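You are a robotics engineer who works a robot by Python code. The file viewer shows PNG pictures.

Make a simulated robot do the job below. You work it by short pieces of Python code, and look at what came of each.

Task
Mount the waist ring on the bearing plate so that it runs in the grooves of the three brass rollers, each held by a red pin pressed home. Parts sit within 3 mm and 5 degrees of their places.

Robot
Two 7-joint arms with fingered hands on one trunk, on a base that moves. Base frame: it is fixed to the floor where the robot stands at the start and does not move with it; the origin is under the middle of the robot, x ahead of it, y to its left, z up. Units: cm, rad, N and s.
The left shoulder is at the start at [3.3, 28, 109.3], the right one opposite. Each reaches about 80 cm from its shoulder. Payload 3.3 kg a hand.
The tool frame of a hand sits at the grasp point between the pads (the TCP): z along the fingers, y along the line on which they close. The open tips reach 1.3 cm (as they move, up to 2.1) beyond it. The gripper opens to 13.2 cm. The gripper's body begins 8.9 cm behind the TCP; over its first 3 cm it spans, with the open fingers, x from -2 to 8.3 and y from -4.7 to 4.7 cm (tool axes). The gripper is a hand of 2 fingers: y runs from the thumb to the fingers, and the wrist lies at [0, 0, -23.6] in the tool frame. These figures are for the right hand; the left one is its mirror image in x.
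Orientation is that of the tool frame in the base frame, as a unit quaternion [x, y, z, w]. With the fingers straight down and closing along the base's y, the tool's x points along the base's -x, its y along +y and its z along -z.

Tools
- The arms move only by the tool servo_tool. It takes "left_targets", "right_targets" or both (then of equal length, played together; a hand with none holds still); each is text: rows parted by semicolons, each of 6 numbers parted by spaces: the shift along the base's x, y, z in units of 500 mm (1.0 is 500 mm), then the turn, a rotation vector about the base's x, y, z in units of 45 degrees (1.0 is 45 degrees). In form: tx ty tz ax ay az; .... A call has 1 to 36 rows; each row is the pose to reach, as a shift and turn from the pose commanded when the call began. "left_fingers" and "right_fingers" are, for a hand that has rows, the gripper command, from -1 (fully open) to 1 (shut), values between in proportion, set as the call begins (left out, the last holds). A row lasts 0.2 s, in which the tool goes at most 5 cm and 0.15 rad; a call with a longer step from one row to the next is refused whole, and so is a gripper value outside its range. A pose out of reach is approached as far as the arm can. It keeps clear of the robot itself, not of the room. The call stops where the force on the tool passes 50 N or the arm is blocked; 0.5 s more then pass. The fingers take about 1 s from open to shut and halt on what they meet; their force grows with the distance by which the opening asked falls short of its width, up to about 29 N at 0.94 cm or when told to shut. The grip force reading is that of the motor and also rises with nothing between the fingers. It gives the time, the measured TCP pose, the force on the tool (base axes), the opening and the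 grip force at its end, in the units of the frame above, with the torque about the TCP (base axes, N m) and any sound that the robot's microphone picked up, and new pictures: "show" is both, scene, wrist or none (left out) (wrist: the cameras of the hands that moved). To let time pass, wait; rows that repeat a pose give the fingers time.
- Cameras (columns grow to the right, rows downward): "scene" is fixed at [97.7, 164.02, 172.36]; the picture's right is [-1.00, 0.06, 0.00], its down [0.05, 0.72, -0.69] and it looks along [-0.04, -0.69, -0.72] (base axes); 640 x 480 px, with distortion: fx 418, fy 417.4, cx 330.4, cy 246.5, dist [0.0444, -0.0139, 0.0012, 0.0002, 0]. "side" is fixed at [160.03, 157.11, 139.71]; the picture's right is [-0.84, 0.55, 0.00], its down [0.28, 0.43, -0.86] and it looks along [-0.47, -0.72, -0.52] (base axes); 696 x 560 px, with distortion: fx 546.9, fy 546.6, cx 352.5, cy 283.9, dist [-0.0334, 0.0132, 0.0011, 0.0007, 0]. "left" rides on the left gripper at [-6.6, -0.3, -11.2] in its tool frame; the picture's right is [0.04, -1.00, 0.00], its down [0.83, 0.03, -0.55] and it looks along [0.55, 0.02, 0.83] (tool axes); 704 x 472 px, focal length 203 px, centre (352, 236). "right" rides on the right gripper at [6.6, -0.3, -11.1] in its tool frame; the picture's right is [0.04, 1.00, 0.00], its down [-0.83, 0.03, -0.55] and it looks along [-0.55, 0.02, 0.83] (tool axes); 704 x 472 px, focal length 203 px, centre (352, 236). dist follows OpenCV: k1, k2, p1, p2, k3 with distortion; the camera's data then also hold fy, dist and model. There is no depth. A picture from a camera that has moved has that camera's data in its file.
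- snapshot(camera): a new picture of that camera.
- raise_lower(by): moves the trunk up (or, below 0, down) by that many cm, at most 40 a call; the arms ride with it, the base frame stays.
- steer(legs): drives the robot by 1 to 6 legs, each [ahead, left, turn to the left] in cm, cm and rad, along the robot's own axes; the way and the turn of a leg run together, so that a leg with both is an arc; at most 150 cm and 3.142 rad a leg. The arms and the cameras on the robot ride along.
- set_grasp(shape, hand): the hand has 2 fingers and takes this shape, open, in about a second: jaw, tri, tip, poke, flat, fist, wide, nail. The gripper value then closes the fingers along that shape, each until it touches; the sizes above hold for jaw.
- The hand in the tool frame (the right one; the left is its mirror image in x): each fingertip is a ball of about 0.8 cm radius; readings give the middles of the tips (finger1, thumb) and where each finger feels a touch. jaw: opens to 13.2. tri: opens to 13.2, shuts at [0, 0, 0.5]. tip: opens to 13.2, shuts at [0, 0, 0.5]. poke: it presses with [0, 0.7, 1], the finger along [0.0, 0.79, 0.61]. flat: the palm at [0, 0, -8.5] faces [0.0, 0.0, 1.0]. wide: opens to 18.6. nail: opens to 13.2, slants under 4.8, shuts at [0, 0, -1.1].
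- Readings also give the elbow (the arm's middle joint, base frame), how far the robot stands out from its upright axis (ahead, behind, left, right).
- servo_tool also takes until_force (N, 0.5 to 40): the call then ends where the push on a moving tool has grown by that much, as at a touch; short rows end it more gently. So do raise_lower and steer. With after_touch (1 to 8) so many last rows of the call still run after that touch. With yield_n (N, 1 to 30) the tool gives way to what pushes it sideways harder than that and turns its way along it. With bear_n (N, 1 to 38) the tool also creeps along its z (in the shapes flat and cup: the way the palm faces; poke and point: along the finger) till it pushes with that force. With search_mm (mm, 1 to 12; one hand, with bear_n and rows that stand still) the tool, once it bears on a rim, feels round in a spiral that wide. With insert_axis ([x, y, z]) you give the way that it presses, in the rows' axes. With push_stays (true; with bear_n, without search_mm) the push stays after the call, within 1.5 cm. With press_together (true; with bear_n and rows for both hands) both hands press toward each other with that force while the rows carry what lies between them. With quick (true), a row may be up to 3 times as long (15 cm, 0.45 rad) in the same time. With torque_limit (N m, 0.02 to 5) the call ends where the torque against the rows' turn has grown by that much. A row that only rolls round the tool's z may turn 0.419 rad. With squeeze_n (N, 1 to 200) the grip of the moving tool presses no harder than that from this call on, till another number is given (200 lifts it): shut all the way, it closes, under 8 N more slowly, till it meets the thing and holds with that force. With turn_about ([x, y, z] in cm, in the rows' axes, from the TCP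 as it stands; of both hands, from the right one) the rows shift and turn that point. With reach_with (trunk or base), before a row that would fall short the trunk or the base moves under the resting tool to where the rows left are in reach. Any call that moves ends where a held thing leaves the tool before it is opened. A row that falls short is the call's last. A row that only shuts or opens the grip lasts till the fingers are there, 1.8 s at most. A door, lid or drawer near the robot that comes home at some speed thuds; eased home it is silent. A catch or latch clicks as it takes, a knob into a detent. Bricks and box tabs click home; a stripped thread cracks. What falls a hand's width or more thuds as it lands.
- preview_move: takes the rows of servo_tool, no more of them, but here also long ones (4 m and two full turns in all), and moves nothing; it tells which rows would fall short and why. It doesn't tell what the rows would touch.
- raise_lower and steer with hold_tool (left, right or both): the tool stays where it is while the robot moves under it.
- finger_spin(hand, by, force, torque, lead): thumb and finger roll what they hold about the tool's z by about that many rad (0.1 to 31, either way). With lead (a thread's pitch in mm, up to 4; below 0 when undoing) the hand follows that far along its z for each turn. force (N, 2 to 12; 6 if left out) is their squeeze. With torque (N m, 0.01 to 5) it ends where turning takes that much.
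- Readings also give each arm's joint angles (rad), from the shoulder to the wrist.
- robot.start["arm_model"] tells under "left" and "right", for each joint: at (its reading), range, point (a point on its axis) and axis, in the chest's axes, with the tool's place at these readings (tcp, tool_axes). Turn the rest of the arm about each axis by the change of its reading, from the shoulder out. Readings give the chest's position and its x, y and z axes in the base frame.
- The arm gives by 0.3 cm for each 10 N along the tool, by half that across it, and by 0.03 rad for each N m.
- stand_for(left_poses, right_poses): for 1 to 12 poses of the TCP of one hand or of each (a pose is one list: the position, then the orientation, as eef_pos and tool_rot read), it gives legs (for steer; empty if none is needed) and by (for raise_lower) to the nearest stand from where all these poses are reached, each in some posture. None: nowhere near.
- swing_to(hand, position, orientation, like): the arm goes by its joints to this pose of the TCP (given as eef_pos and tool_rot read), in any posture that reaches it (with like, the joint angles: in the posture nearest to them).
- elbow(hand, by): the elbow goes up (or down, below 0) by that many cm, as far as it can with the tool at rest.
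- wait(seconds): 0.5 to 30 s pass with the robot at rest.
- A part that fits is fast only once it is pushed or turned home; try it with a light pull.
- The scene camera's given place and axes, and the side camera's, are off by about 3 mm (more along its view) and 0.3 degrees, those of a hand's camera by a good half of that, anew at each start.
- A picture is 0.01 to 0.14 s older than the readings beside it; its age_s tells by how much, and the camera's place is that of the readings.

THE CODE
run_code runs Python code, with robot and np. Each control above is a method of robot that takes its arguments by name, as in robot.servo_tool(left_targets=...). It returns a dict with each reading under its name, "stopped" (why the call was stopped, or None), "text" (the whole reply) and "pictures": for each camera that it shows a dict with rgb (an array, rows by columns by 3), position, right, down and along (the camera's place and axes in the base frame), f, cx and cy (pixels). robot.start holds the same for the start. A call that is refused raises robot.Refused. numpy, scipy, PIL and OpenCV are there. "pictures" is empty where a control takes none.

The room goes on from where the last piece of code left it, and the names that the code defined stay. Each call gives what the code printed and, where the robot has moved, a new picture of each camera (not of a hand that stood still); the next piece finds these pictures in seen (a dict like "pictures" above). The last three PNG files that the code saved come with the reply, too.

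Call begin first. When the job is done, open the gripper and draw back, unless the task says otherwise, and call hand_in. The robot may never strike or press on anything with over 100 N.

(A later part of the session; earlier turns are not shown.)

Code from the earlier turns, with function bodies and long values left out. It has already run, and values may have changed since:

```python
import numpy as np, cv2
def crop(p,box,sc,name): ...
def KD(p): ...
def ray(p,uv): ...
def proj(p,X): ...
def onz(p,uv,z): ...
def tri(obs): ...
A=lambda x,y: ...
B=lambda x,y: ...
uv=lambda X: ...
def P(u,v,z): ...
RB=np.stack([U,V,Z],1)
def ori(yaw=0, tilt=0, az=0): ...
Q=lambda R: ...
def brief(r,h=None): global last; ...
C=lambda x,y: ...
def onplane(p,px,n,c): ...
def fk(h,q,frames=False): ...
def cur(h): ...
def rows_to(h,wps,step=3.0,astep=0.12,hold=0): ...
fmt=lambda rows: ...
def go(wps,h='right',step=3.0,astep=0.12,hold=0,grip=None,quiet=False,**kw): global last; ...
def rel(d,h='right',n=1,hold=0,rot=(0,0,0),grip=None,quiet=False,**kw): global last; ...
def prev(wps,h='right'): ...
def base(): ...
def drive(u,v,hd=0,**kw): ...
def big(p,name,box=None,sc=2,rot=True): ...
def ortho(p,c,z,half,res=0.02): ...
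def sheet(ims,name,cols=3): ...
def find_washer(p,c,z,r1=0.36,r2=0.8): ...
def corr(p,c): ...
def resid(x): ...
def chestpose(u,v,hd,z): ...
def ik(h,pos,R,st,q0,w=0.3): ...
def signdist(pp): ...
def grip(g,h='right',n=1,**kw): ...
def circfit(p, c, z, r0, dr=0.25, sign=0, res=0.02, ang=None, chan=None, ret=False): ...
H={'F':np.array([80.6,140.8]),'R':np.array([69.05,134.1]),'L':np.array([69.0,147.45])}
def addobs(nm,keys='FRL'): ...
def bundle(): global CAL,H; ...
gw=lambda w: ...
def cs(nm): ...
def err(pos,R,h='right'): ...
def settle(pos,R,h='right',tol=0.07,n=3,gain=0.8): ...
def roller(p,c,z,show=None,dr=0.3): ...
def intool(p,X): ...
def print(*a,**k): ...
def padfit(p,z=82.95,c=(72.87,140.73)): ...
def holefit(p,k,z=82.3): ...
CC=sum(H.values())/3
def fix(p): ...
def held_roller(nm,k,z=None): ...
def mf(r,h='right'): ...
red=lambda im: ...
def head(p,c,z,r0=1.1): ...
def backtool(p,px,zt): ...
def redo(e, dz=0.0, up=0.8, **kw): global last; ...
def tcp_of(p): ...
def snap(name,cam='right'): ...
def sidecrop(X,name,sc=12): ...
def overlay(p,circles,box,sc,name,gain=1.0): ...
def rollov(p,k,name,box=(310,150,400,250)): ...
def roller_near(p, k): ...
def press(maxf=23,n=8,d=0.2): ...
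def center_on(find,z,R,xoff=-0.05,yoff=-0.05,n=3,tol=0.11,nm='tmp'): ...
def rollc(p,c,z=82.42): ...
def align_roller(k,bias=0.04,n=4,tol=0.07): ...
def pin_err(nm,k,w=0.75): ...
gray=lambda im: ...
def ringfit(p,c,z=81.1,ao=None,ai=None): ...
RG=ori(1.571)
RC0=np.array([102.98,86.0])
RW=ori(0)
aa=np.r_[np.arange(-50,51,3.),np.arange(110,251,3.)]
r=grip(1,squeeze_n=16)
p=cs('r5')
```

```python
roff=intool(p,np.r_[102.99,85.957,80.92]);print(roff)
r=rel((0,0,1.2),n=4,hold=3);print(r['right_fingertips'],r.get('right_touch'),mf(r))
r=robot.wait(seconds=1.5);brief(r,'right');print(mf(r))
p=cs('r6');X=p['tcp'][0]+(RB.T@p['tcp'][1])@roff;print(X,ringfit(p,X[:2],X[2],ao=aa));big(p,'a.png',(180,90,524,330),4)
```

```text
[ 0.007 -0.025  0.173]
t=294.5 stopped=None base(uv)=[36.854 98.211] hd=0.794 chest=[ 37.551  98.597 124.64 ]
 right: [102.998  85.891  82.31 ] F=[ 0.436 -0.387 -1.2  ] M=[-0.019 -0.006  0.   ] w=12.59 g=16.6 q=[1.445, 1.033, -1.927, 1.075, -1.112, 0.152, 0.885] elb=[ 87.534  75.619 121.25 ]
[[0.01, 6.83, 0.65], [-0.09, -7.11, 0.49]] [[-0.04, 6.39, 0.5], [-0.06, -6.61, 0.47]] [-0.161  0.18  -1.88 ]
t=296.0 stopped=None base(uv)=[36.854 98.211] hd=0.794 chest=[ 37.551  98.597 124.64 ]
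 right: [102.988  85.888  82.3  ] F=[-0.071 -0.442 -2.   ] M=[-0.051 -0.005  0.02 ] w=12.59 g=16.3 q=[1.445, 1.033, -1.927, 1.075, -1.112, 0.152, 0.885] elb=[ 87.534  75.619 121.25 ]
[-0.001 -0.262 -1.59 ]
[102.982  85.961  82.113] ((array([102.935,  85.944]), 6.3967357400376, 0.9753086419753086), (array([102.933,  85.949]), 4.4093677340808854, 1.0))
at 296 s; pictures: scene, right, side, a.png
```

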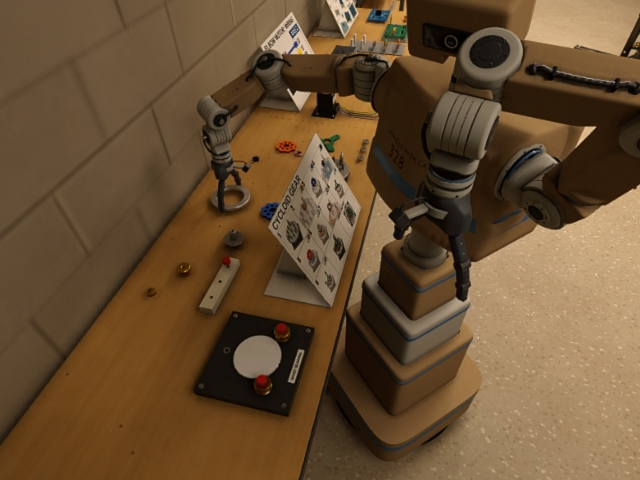

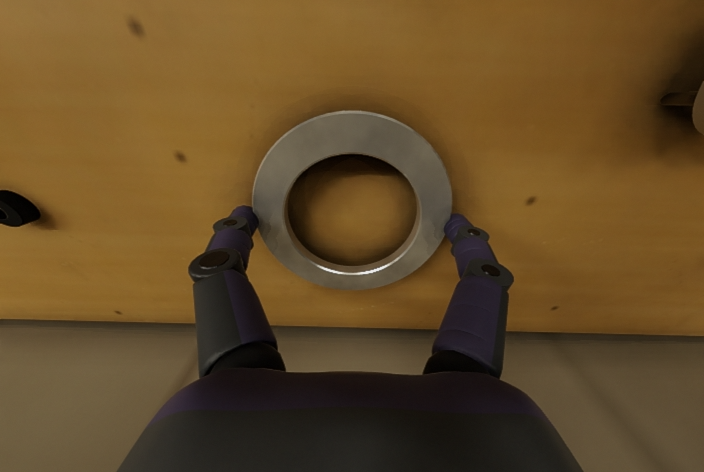

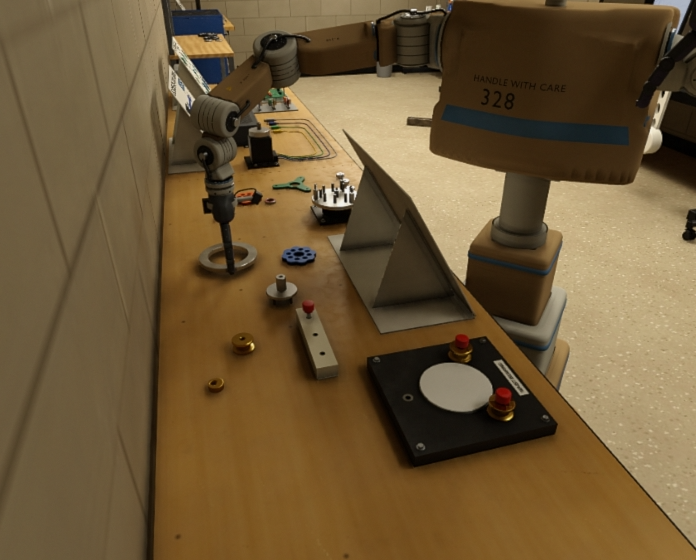

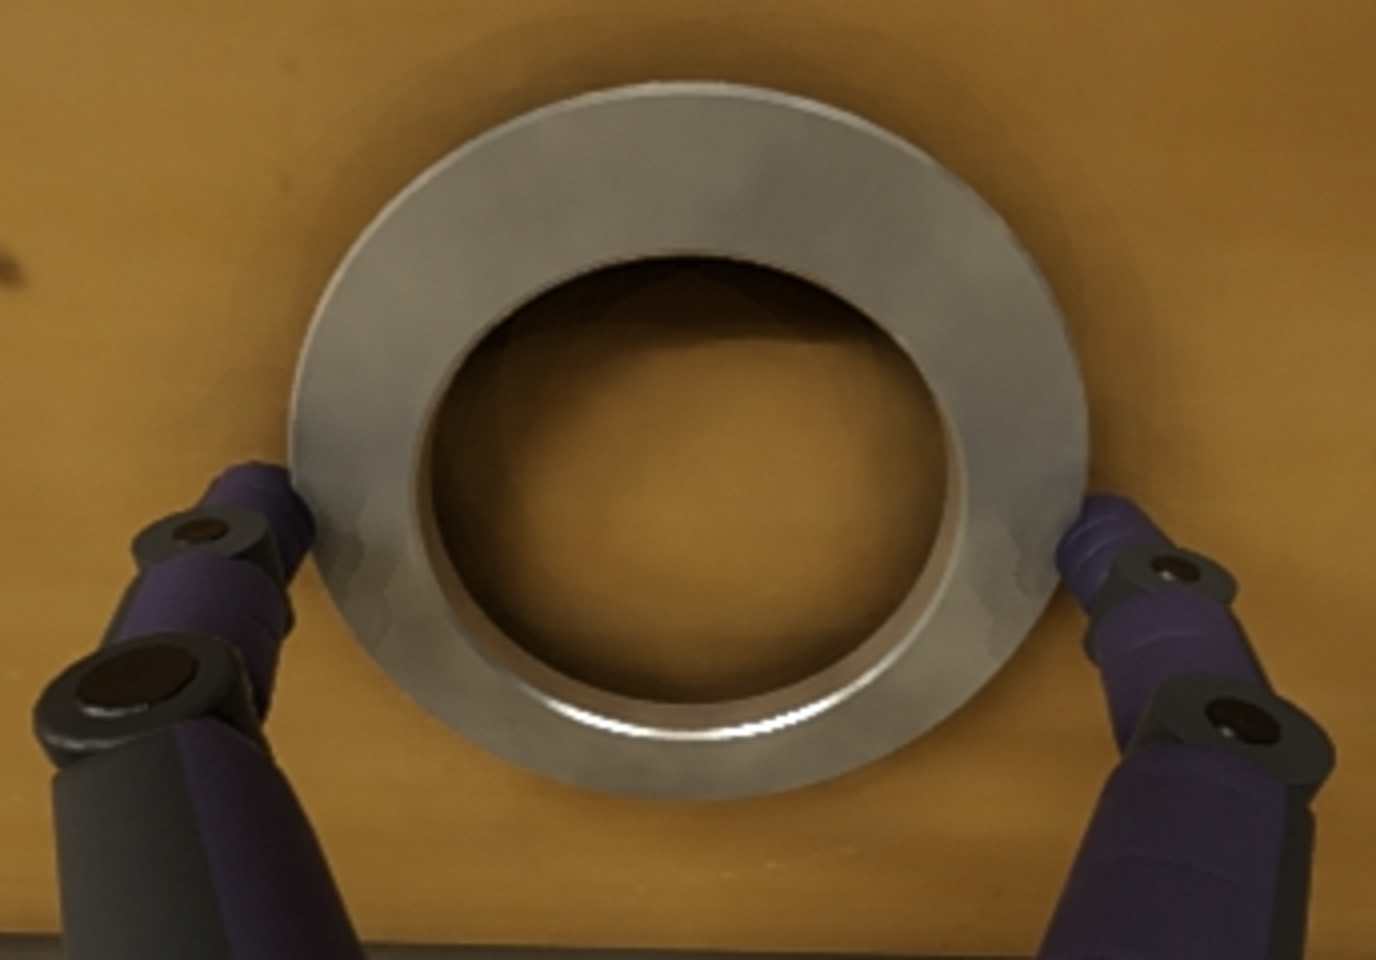

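```python
def ringstate(nm):
    p=cs(nm);t,R=p['tcp'];X=t+(RB.T@R)@roff;o,i=ringfit(p,X[:2],X[2],ao=aa)
    cam=uv(p['position']);k=6.48/o[1];Y=cam+(np.r_[o[0],X[2]]-cam)*k
    print(nm,'ring in tool',intool(p,Y),round(o[2],2),'world',Y);return p,Y
p,Y=ringstate('r6')
r=rel((0,0,6),n=10,hold=2);print(r['right_fingertips'],r.get('right_touch'),mf(r))
p,Y=ringstate('r7')
r=robot.wait(seconds=3);p,Y=ringstate('r7')
```

```text
r6 ring in tool [-0.034 -0.038  0.327] 0.95 world [103.024  85.946  81.959]
t=298.5 stopped=None base(uv)=[36.854 98.211] hd=0.794 chest=[ 37.551  98.597 124.64 ]
 right: [102.919  86.107  88.27 ] F=[-0.4    0.608 -2.4  ] M=[-0.013  0.007  0.   ] w=12.57 g=16.4 q=[1.607, 1.096, -1.885, 1.176, -1.299, 0.117, 0.888] elb=[ 87.16   74.139 124.27 ]
[[0.01, 6.83, 0.65], [-0.09, -7.11, 0.49]] [[-0.16, 6.36, 0.52], [0.0, -6.67, 0.49]] [ 0.022  0.196 -2.   ]
r7 ring in tool [-0.039 -0.038  0.358] 0.94 world [103.183  86.137  88.073]
r7 ring in tool [-0.038  0.032  0.355] 0.91 world [103.139  86.159  88.112]
at 302 s; pictures: scene, right, side
```

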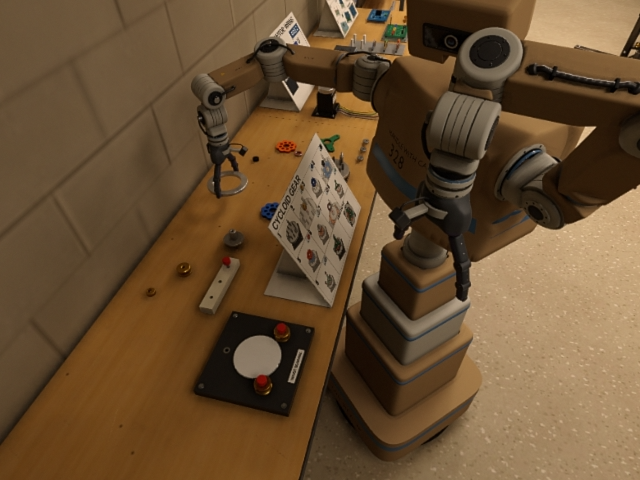

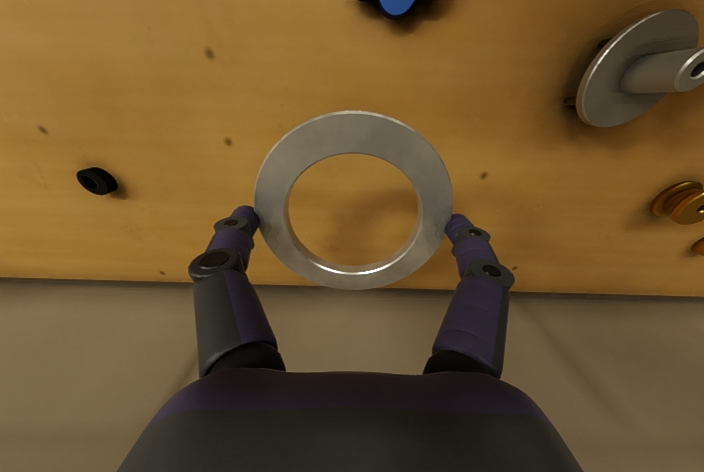

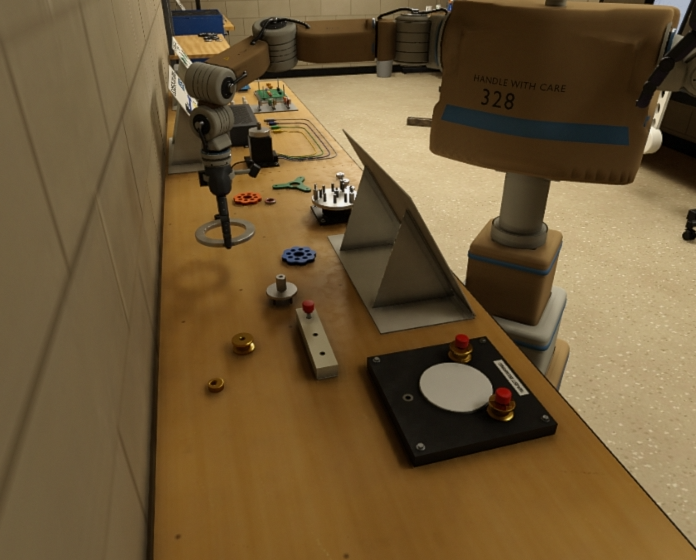

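```python
r=drive(37.2,130.3,0.8)
p,Y=ringstate('r8')
if r['stopped'] is None:
    go([((97,137,88.6),RW),((82,140.7,88.6),RW),((75.0,140.73,88.3),RW)],step=1.8,hold=2)
    p,Y=ringstate('r9');big(p,'a.png',(180,0,524,330),4)
```

```text
t=304.4 stopped=None base(uv)=[ 37.032 130.841] hd=0.799 chest=[ 37.897 131.123 124.58 ]
 left: [ 39.554 171.565 122.9  ] F=[-0.627  0.327  0.4  ] M=[ 0.019 -0.026  0.   ] w=13.18 g=0.1 q=[2.815, 0.496, -2.182, 1.855, -1.445, 1.007, -2.061] elb=[ 17.874 167.643 149.21 ]
 right: [103.25  119.152  88.37 ] F=[-0.024  0.412 -1.6  ] M=[-0.003  0.01   0.02 ] w=12.53 g=15.5 q=[1.607, 1.1, -1.885, 1.18, -1.3, 0.117, 0.888] elb=[ 87.715 106.804 124.18 ]
r8 ring in tool [-0.042  0.03   0.38 ] 0.93 world [103.307 119.168  88.1  ]
t=310.4 stopped=None base(uv)=[ 37.035 130.832] hd=0.799 chest=[ 37.802 131.293 124.59 ]
 right: [ 75.096 140.701  88.54 ] F=[-0.417 -0.341 -2.   ] M=[-0.029 -0.009  0.01 ] w=12.49 g=16.2 q=[1.672, 0.463, -1.936, 1.969, -1.241, -0.049, 2.281] elb=[ 85.25  124.812 126.07 ]
r9 ring in tool [0.01  0.031 0.392] 0.78 world [ 75.148 140.701  88.128]
at 310 s; pictures: scene, right, left, side, a.png
```

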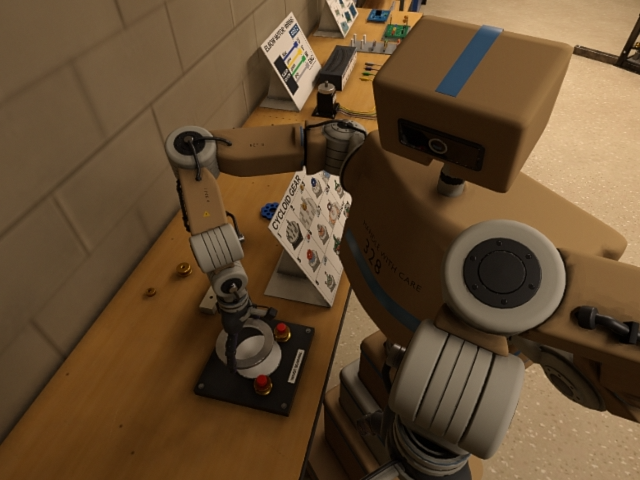

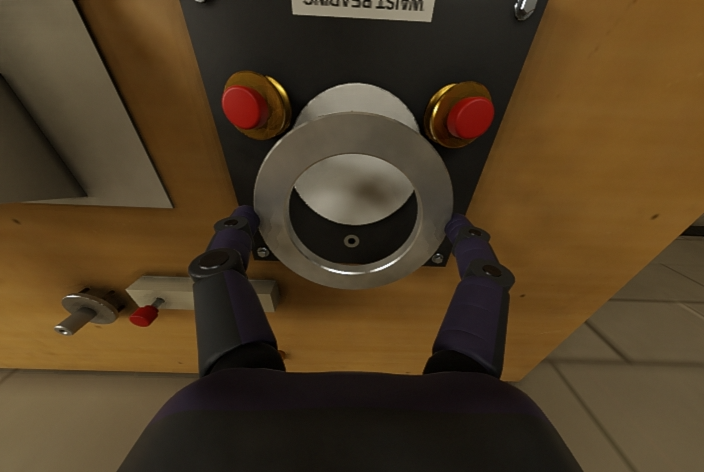

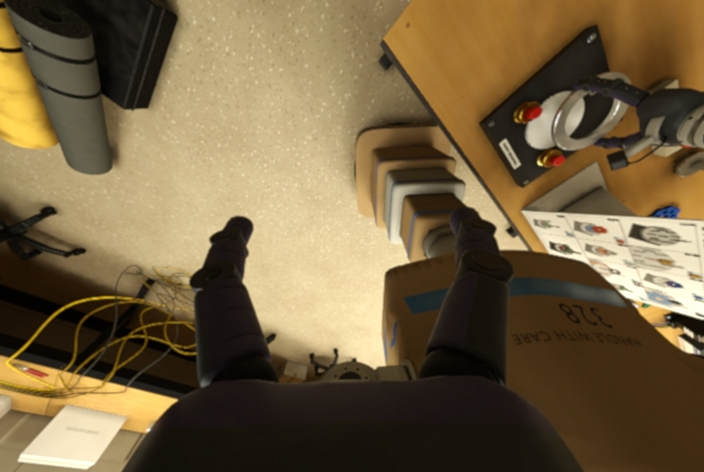

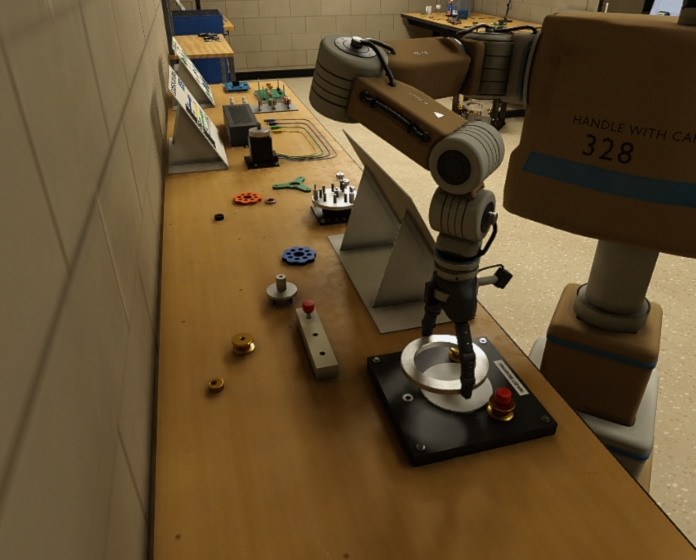

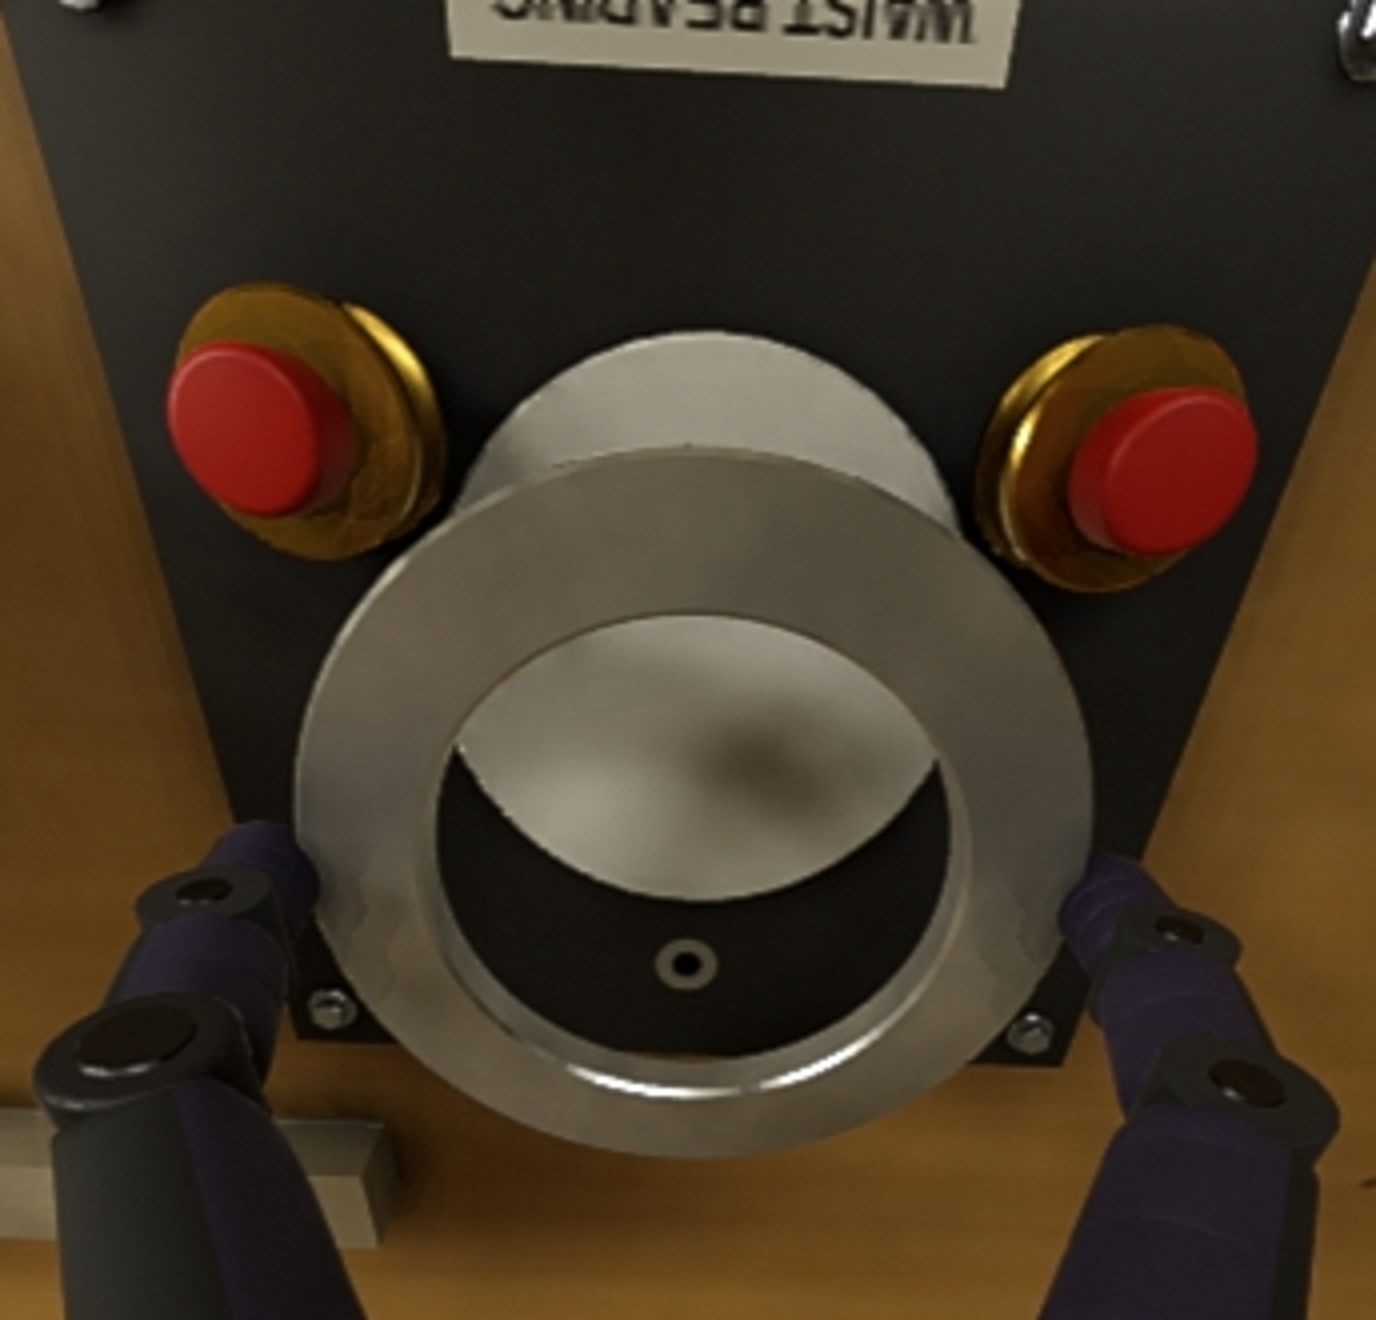

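```python
r=go([((75.0,140.73,85.0),RW)],step=0.7,hold=1,until_force=3)
r=rel((0,0,-1.3),n=11,until_force=2.0)
r=robot.wait(seconds=0.7);brief(r,'right');print(mf(r))
p,Y=ringstate('r10');big(p,'a.png',(150,0,554,330),3)
q=snap('sd','side');big(q,'b.png',(390,320,540,440),8)
```

```text
t=312.2 stopped=None base(uv)=[ 37.035 130.832] hd=0.799 chest=[ 37.802 131.293 124.59 ]
 right: [ 74.979 140.706  84.72 ] F=[-1.044 -0.013 -2.5  ] M=[-0.016 -0.016 -0.03 ] w=12.48 g=16.2 q=[1.578, 0.445, -1.97, 1.904, -1.189, -0.14, 2.239] elb=[ 85.538 125.395 123.32 ]
t=314.3 stopped=stopped in row 8 (right hand): the force on the tool changed by as much as was asked; the commanded pose now lies on the row's line, as far along as the tool got base(uv)=[ 37.035 130.832] hd=0.799 chest=[ 37.793 131.29  124.59 ]
 right: [ 74.86  140.753  84.25 ] F=[ 0.041  0.537 -0.8  ] M=[-0.038 -0.012 -0.01 ] w=12.49 g=15.6 q=[1.56, 0.436, -1.976, 1.888, -1.182, -0.152, 2.231] elb=[ 85.177 125.544 122.77 ]
t=315.0 stopped=None base(uv)=[ 37.035 130.832] hd=0.799 chest=[ 37.783 131.287 124.59 ]
 right: [ 74.869 140.755  84.25 ] F=[ 0.823  0.049 -0.6  ] M=[-0.019 -0.006 -0.05 ] w=12.49 g=15.9 q=[1.56, 0.438, -1.976, 1.888, -1.182, -0.152, 2.231] elb=[ 85.177 125.544 122.77 ]
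[-0.31   0.154 -1.04 ]
r10 ring in tool [-0.058  0.037  0.347] 0.73 world [ 75.037 140.892  83.806]
at 315 s; pictures: scene, right, side, a.png, b.png
```

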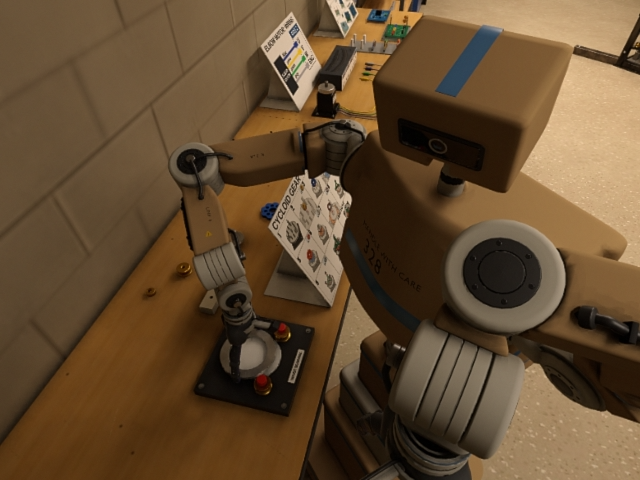

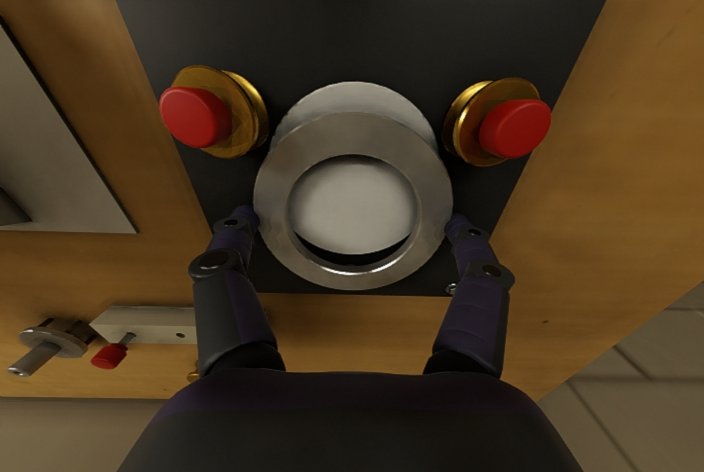

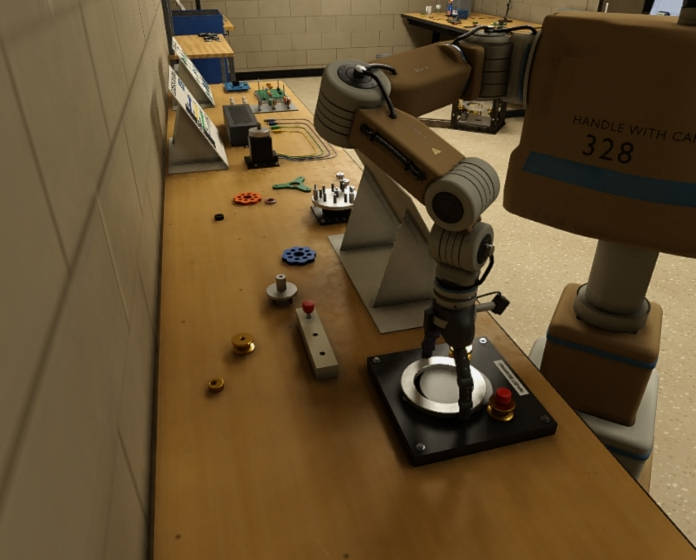

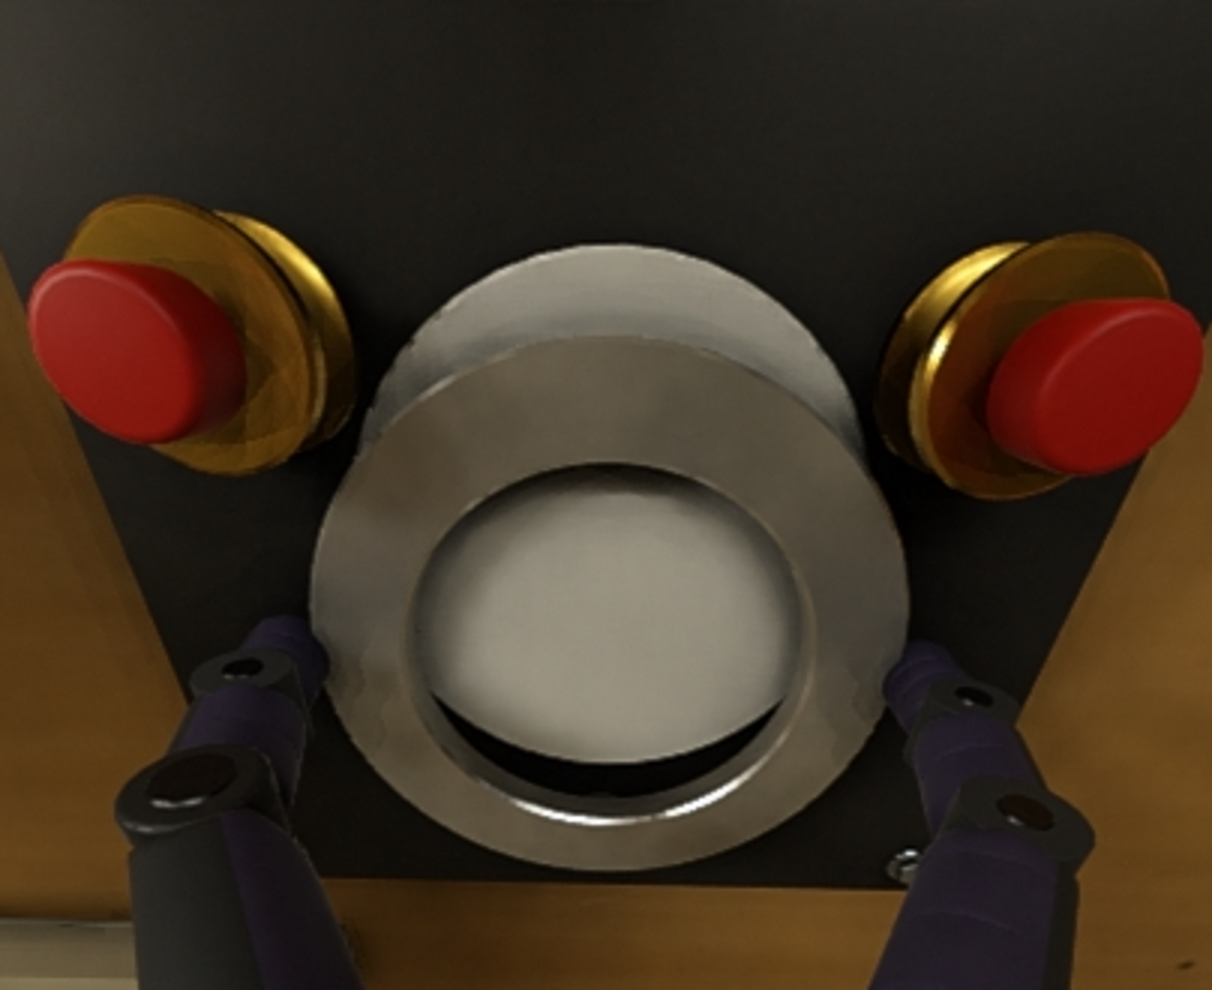

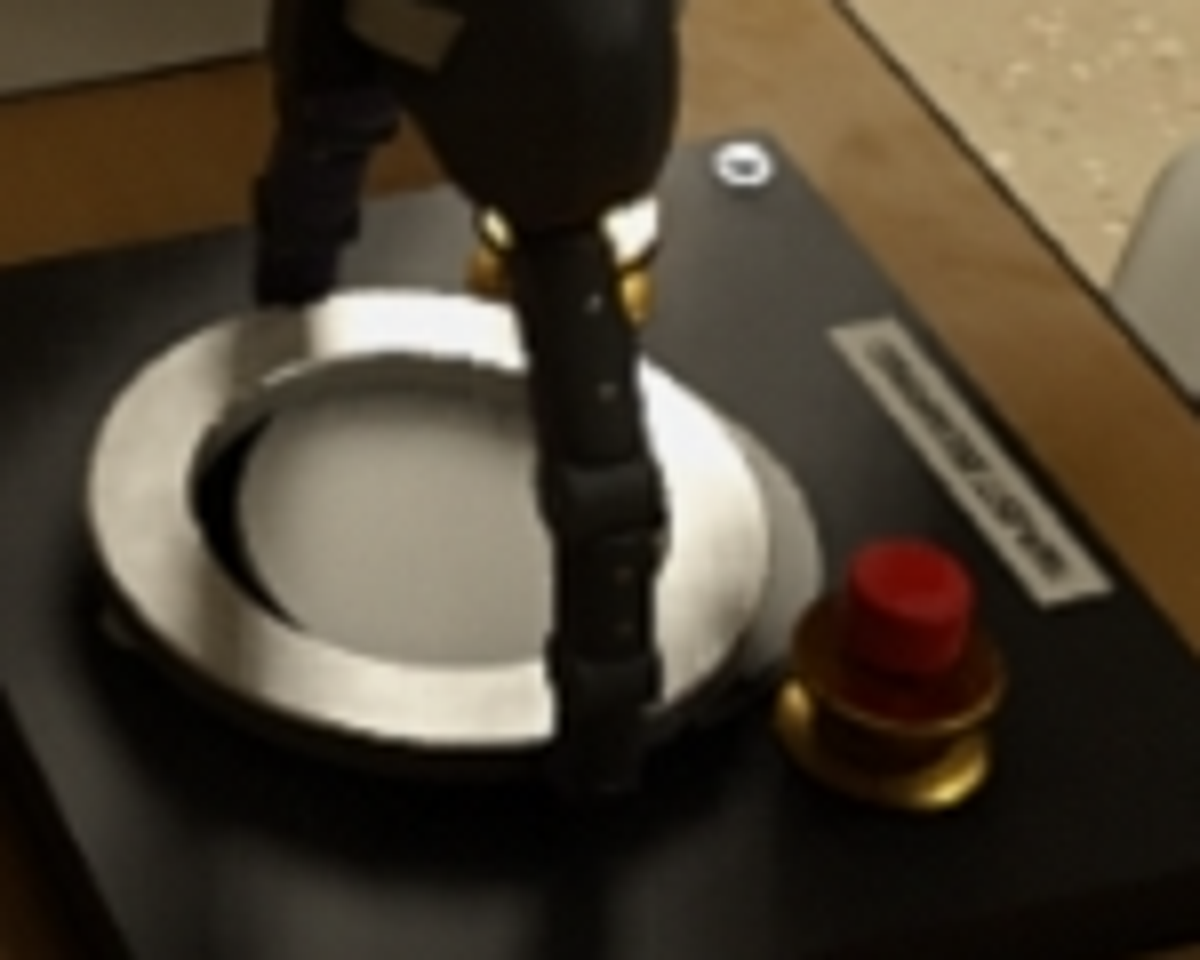

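```python
r=rel((0,0,-0.08),n=1,hold=3);print(mf(r))
r=rel((-1.2,0,0),n=6,hold=3,until_force=4);print(mf(r))
p,Y=ringstate('r11')
if r['stopped'] is None:
    r=rel((-1.25,0,0),n=10,until_force=3.5)
    r=robot.wait(seconds=0.7);brief(r,'right');print(mf(r))
p,Y=ringstate('r12');big(p,'a.png',(150,0,554,330),3)
q=snap('sd','side');big(q,'b.png',(390,320,540,440),8)
```

```text
t=315.9 stopped=None base(uv)=[ 37.035 130.832] hd=0.799 chest=[ 37.777 131.306 124.59 ]
 right: [ 74.895 140.606  84.15 ] F=[-0.978  0.112  0.   ] M=[-0.073 -0.033 -0.01 ] w=12.49 g=15.9 q=[1.56, 0.44, -1.976, 1.892, -1.182, -0.154, 2.232] elb=[ 85.48  125.482 122.82 ]
[-0.311  0.458  0.2  ]
t=317.9 stopped=None base(uv)=[ 37.035 130.832] hd=0.799 chest=[ 37.79  131.299 124.59 ]
 right: [ 73.834 140.85   84.15 ] F=[-0.251  0.131 -1.3  ] M=[-0.035  0.01   0.01 ] w=12.47 g=16.1 q=[1.555, 0.419, -1.967, 1.911, -1.19, -0.164, 2.271] elb=[ 84.835 126.034 122.93 ]
[ 0.104  0.001 -1.23 ]
r11 ring in tool [-0.03   0.049  0.324] 0.72 world [ 73.861 140.847  83.83 ]
t=320.2 stopped=None base(uv)=[ 37.035 130.832] hd=0.799 chest=[ 37.79  131.299 124.59 ]
 right: [ 72.489 140.658  84.11 ] F=[1.276 0.61  0.8  ] M=[-0.127 -0.029  0.06 ] w=12.47 g=15.9 q=[1.546, 0.391, -1.96, 1.936, -1.204, -0.178, 2.323] elb=[ 84.35  126.909 122.56 ]
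t=320.9 stopped=None base(uv)=[ 37.035 130.832] hd=0.799 chest=[ 37.796 131.312 124.59 ]
 right: [ 72.477 140.665  84.11 ] F=[1.407 0.861 1.2  ] M=[-0.126  0.002  0.05 ] w=12.47 g=15.6 q=[1.546, 0.391, -1.96, 1.936, -1.204, -0.178, 2.323] elb=[ 84.35  126.909 122.56 ]
[1.759 0.206 0.84 ]
r12 ring in tool [-0.107  0.01   0.352] 0.9 world [ 72.742 140.786  83.857]
at 321 s; pictures: scene, right, side, a.png, b.png
```

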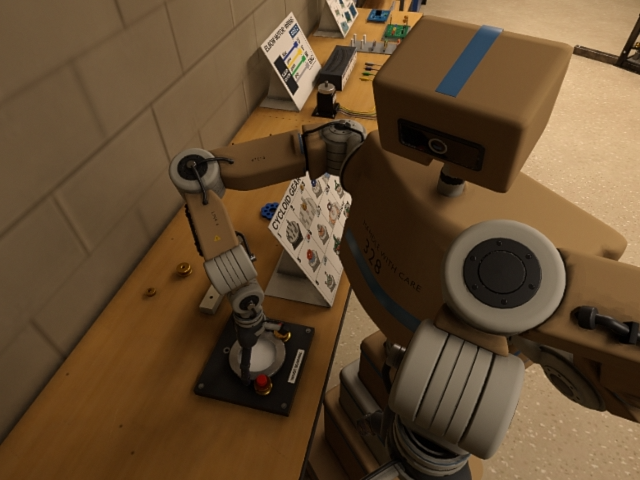

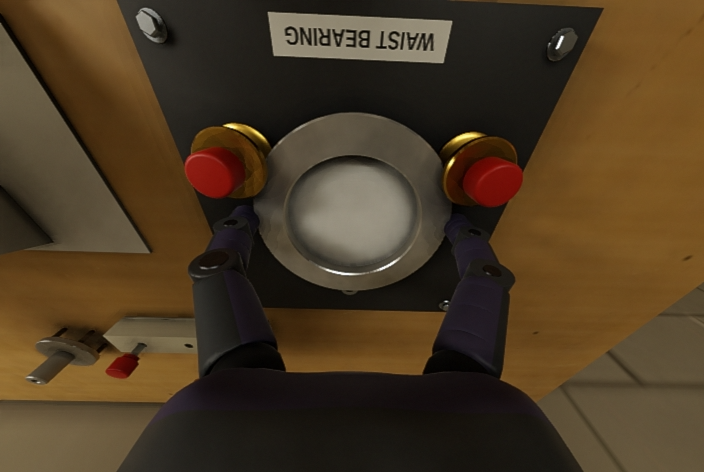

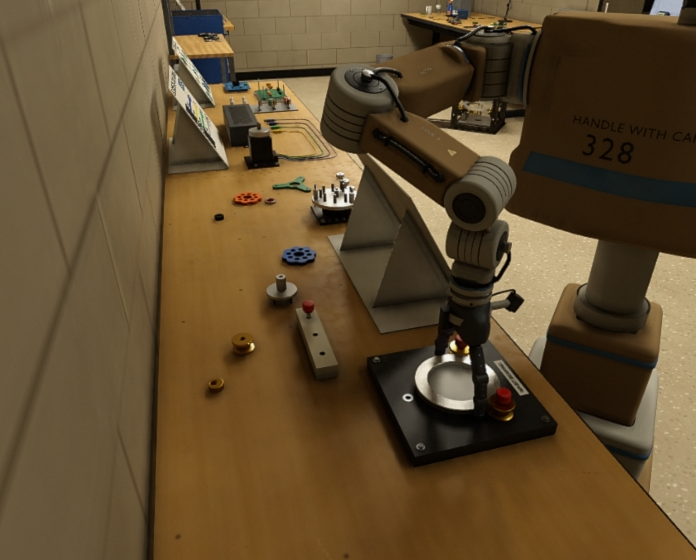

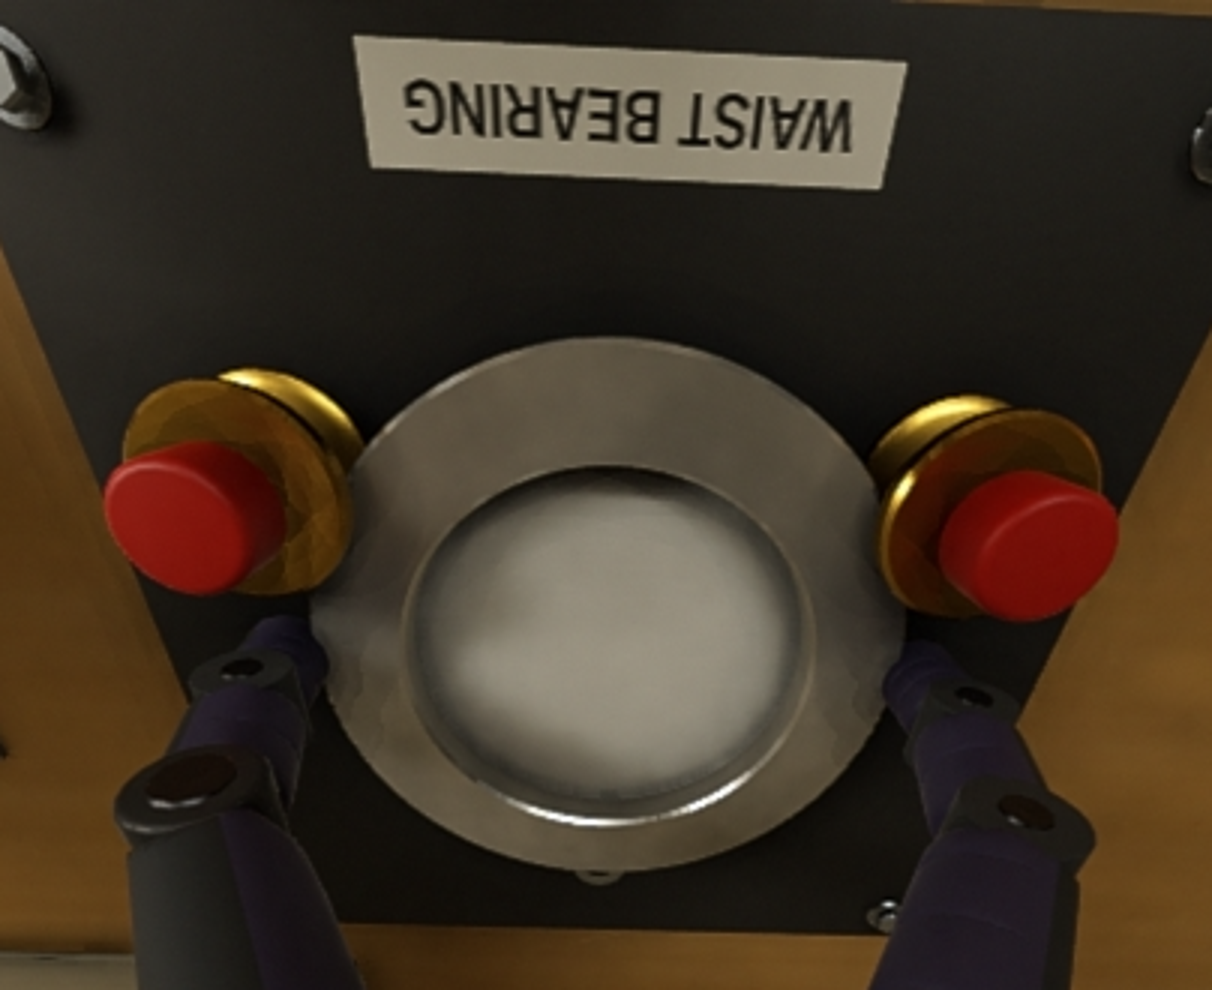

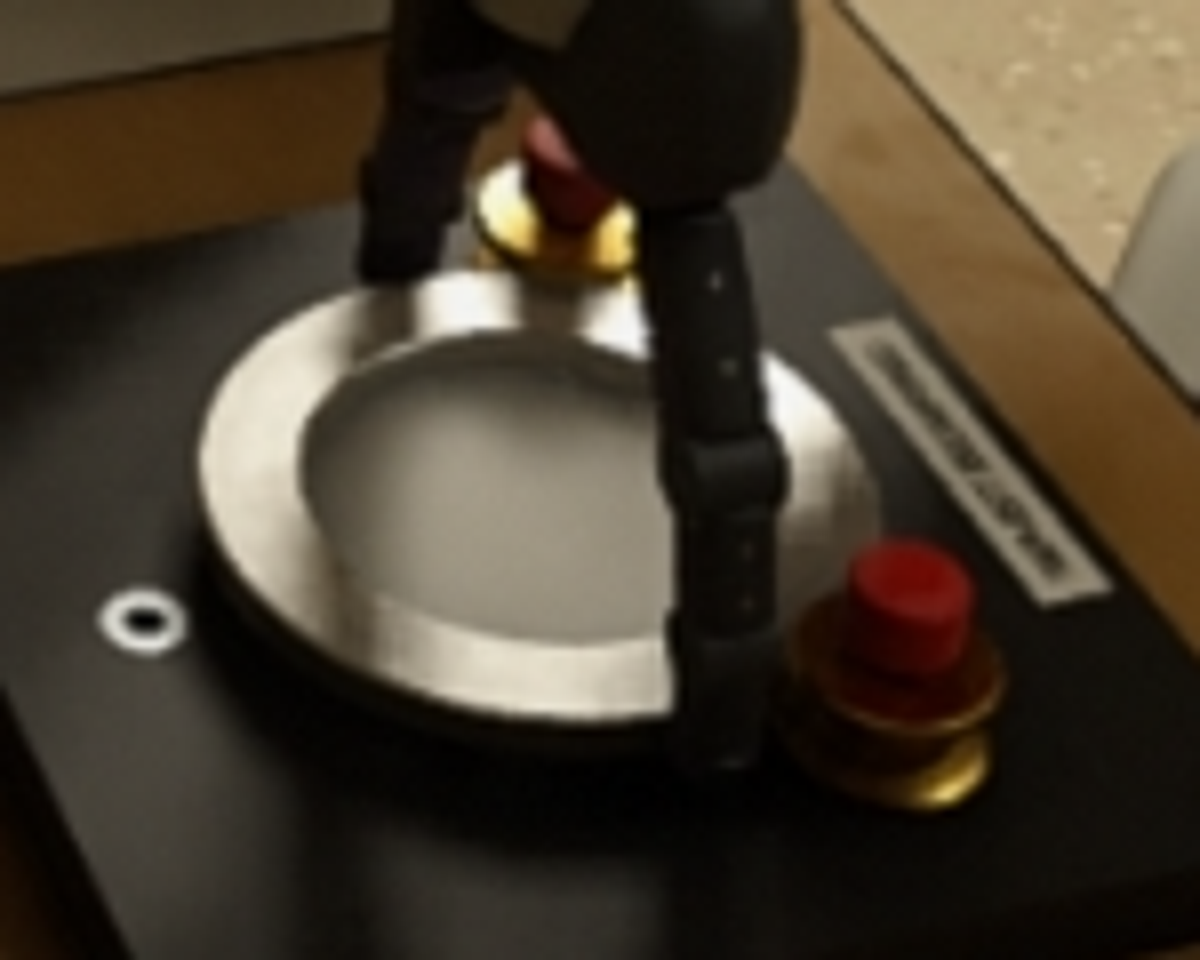

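```python
r=rel((0.08,0,0),n=1,hold=2);print(mf(r))
r=grip(1-2*14.6/18.6);print(r['right_fingertips'],mf(r))
r=rel((0.3,0,6),n=8,hold=2,until_force=5)
go([((79,140.7,90),RW)],hold=3)
p=cs('r13');big(p,'a.png',(150,0,554,330),3)
print('F hole',holefit(p,'F'),H['F'])
print('ring',circfit(p,CC,83.88,6.48,0.35,ang=np.r_[np.arange(-90,91,3.),np.arange(155,206,3.)],sign=-1),circfit(p,CC,83.88,4.5,0.3))
print('heads',[head(p,H[k],86.33,1.03)[0]-H[k] for k in 'RL'])
sheet([ortho(p,CC,83.88,11,0.025)],'b.png',1)
```

```text
t=321.6 stopped=None base(uv)=[ 37.035 130.832] hd=0.799 chest=[ 37.758 131.3   124.59 ]
 right: [ 72.521 140.658  84.11 ] F=[-0.071 -0.442  1.2  ] M=[-0.12   0.015  0.02 ] w=12.47 g=16.1 q=[1.546, 0.393, -1.96, 1.934, -1.204, -0.176, 2.32] elb=[ 84.35  126.909 122.56 ]
[0.025 0.888 0.83 ]
t=323.0 stopped=None base(uv)=[ 37.035 130.832] hd=0.799 chest=[ 37.771 131.293 124.59 ]
 right: [ 72.656 140.763  84.15 ] F=[-0.488 -0.782 -0.1  ] M=[ 0.047 -0.017  0.   ] w=14.44 g=0.0 q=[1.545, 0.396, -1.96, 1.937, -1.201, -0.182, 2.32] elb=[ 84.807 126.455 122.51 ]
[[0.08, 8.06, 0.07], [-0.02, -8.18, 0.18]] [-0.188 -0.101  0.24 ]
t=326.0 stopped=None base(uv)=[ 37.035 130.832] hd=0.799 chest=[ 37.808 131.242 124.33 ]
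 right: [ 72.834 140.494  89.91 ] F=[ 0.024 -0.412  0.3  ] M=[0.016 0.016 0.   ] w=14.42 g=0.2 q=[1.733, 0.421, -1.937, 2.066, -1.237, -0.03, 2.421] elb=[ 85.019 125.914 127.54 ]
t=327.3 stopped=None base(uv)=[ 37.035 130.832] hd=0.799 chest=[ 37.691 131.247 124.2  ]
 right: [ 79.146 140.756  90.13 ] F=[-0.077 -0.758  0.3  ] M=[-0.013 -0.025 -0.02 ] w=14.42 g=0.1 q=[1.768, 0.522, -1.995, 1.895, -1.204, 0.042, 2.152] elb=[ 85.993 122.876 127.96 ]
F hole (array([ 80.861, 140.818]), 0.8023834388830664, 0.9583333333333334) [ 80.713 140.745]
ring (array([ 72.925, 140.775]), 6.460637646719438, 0.782051282051282) (array([ 72.981, 140.741]), 4.543836857369985, 0.575)
heads [array([ 0.179, -0.305]), array([0.13 , 0.083])]
at 327 s; pictures: scene, right, side, a.png, b.png
```

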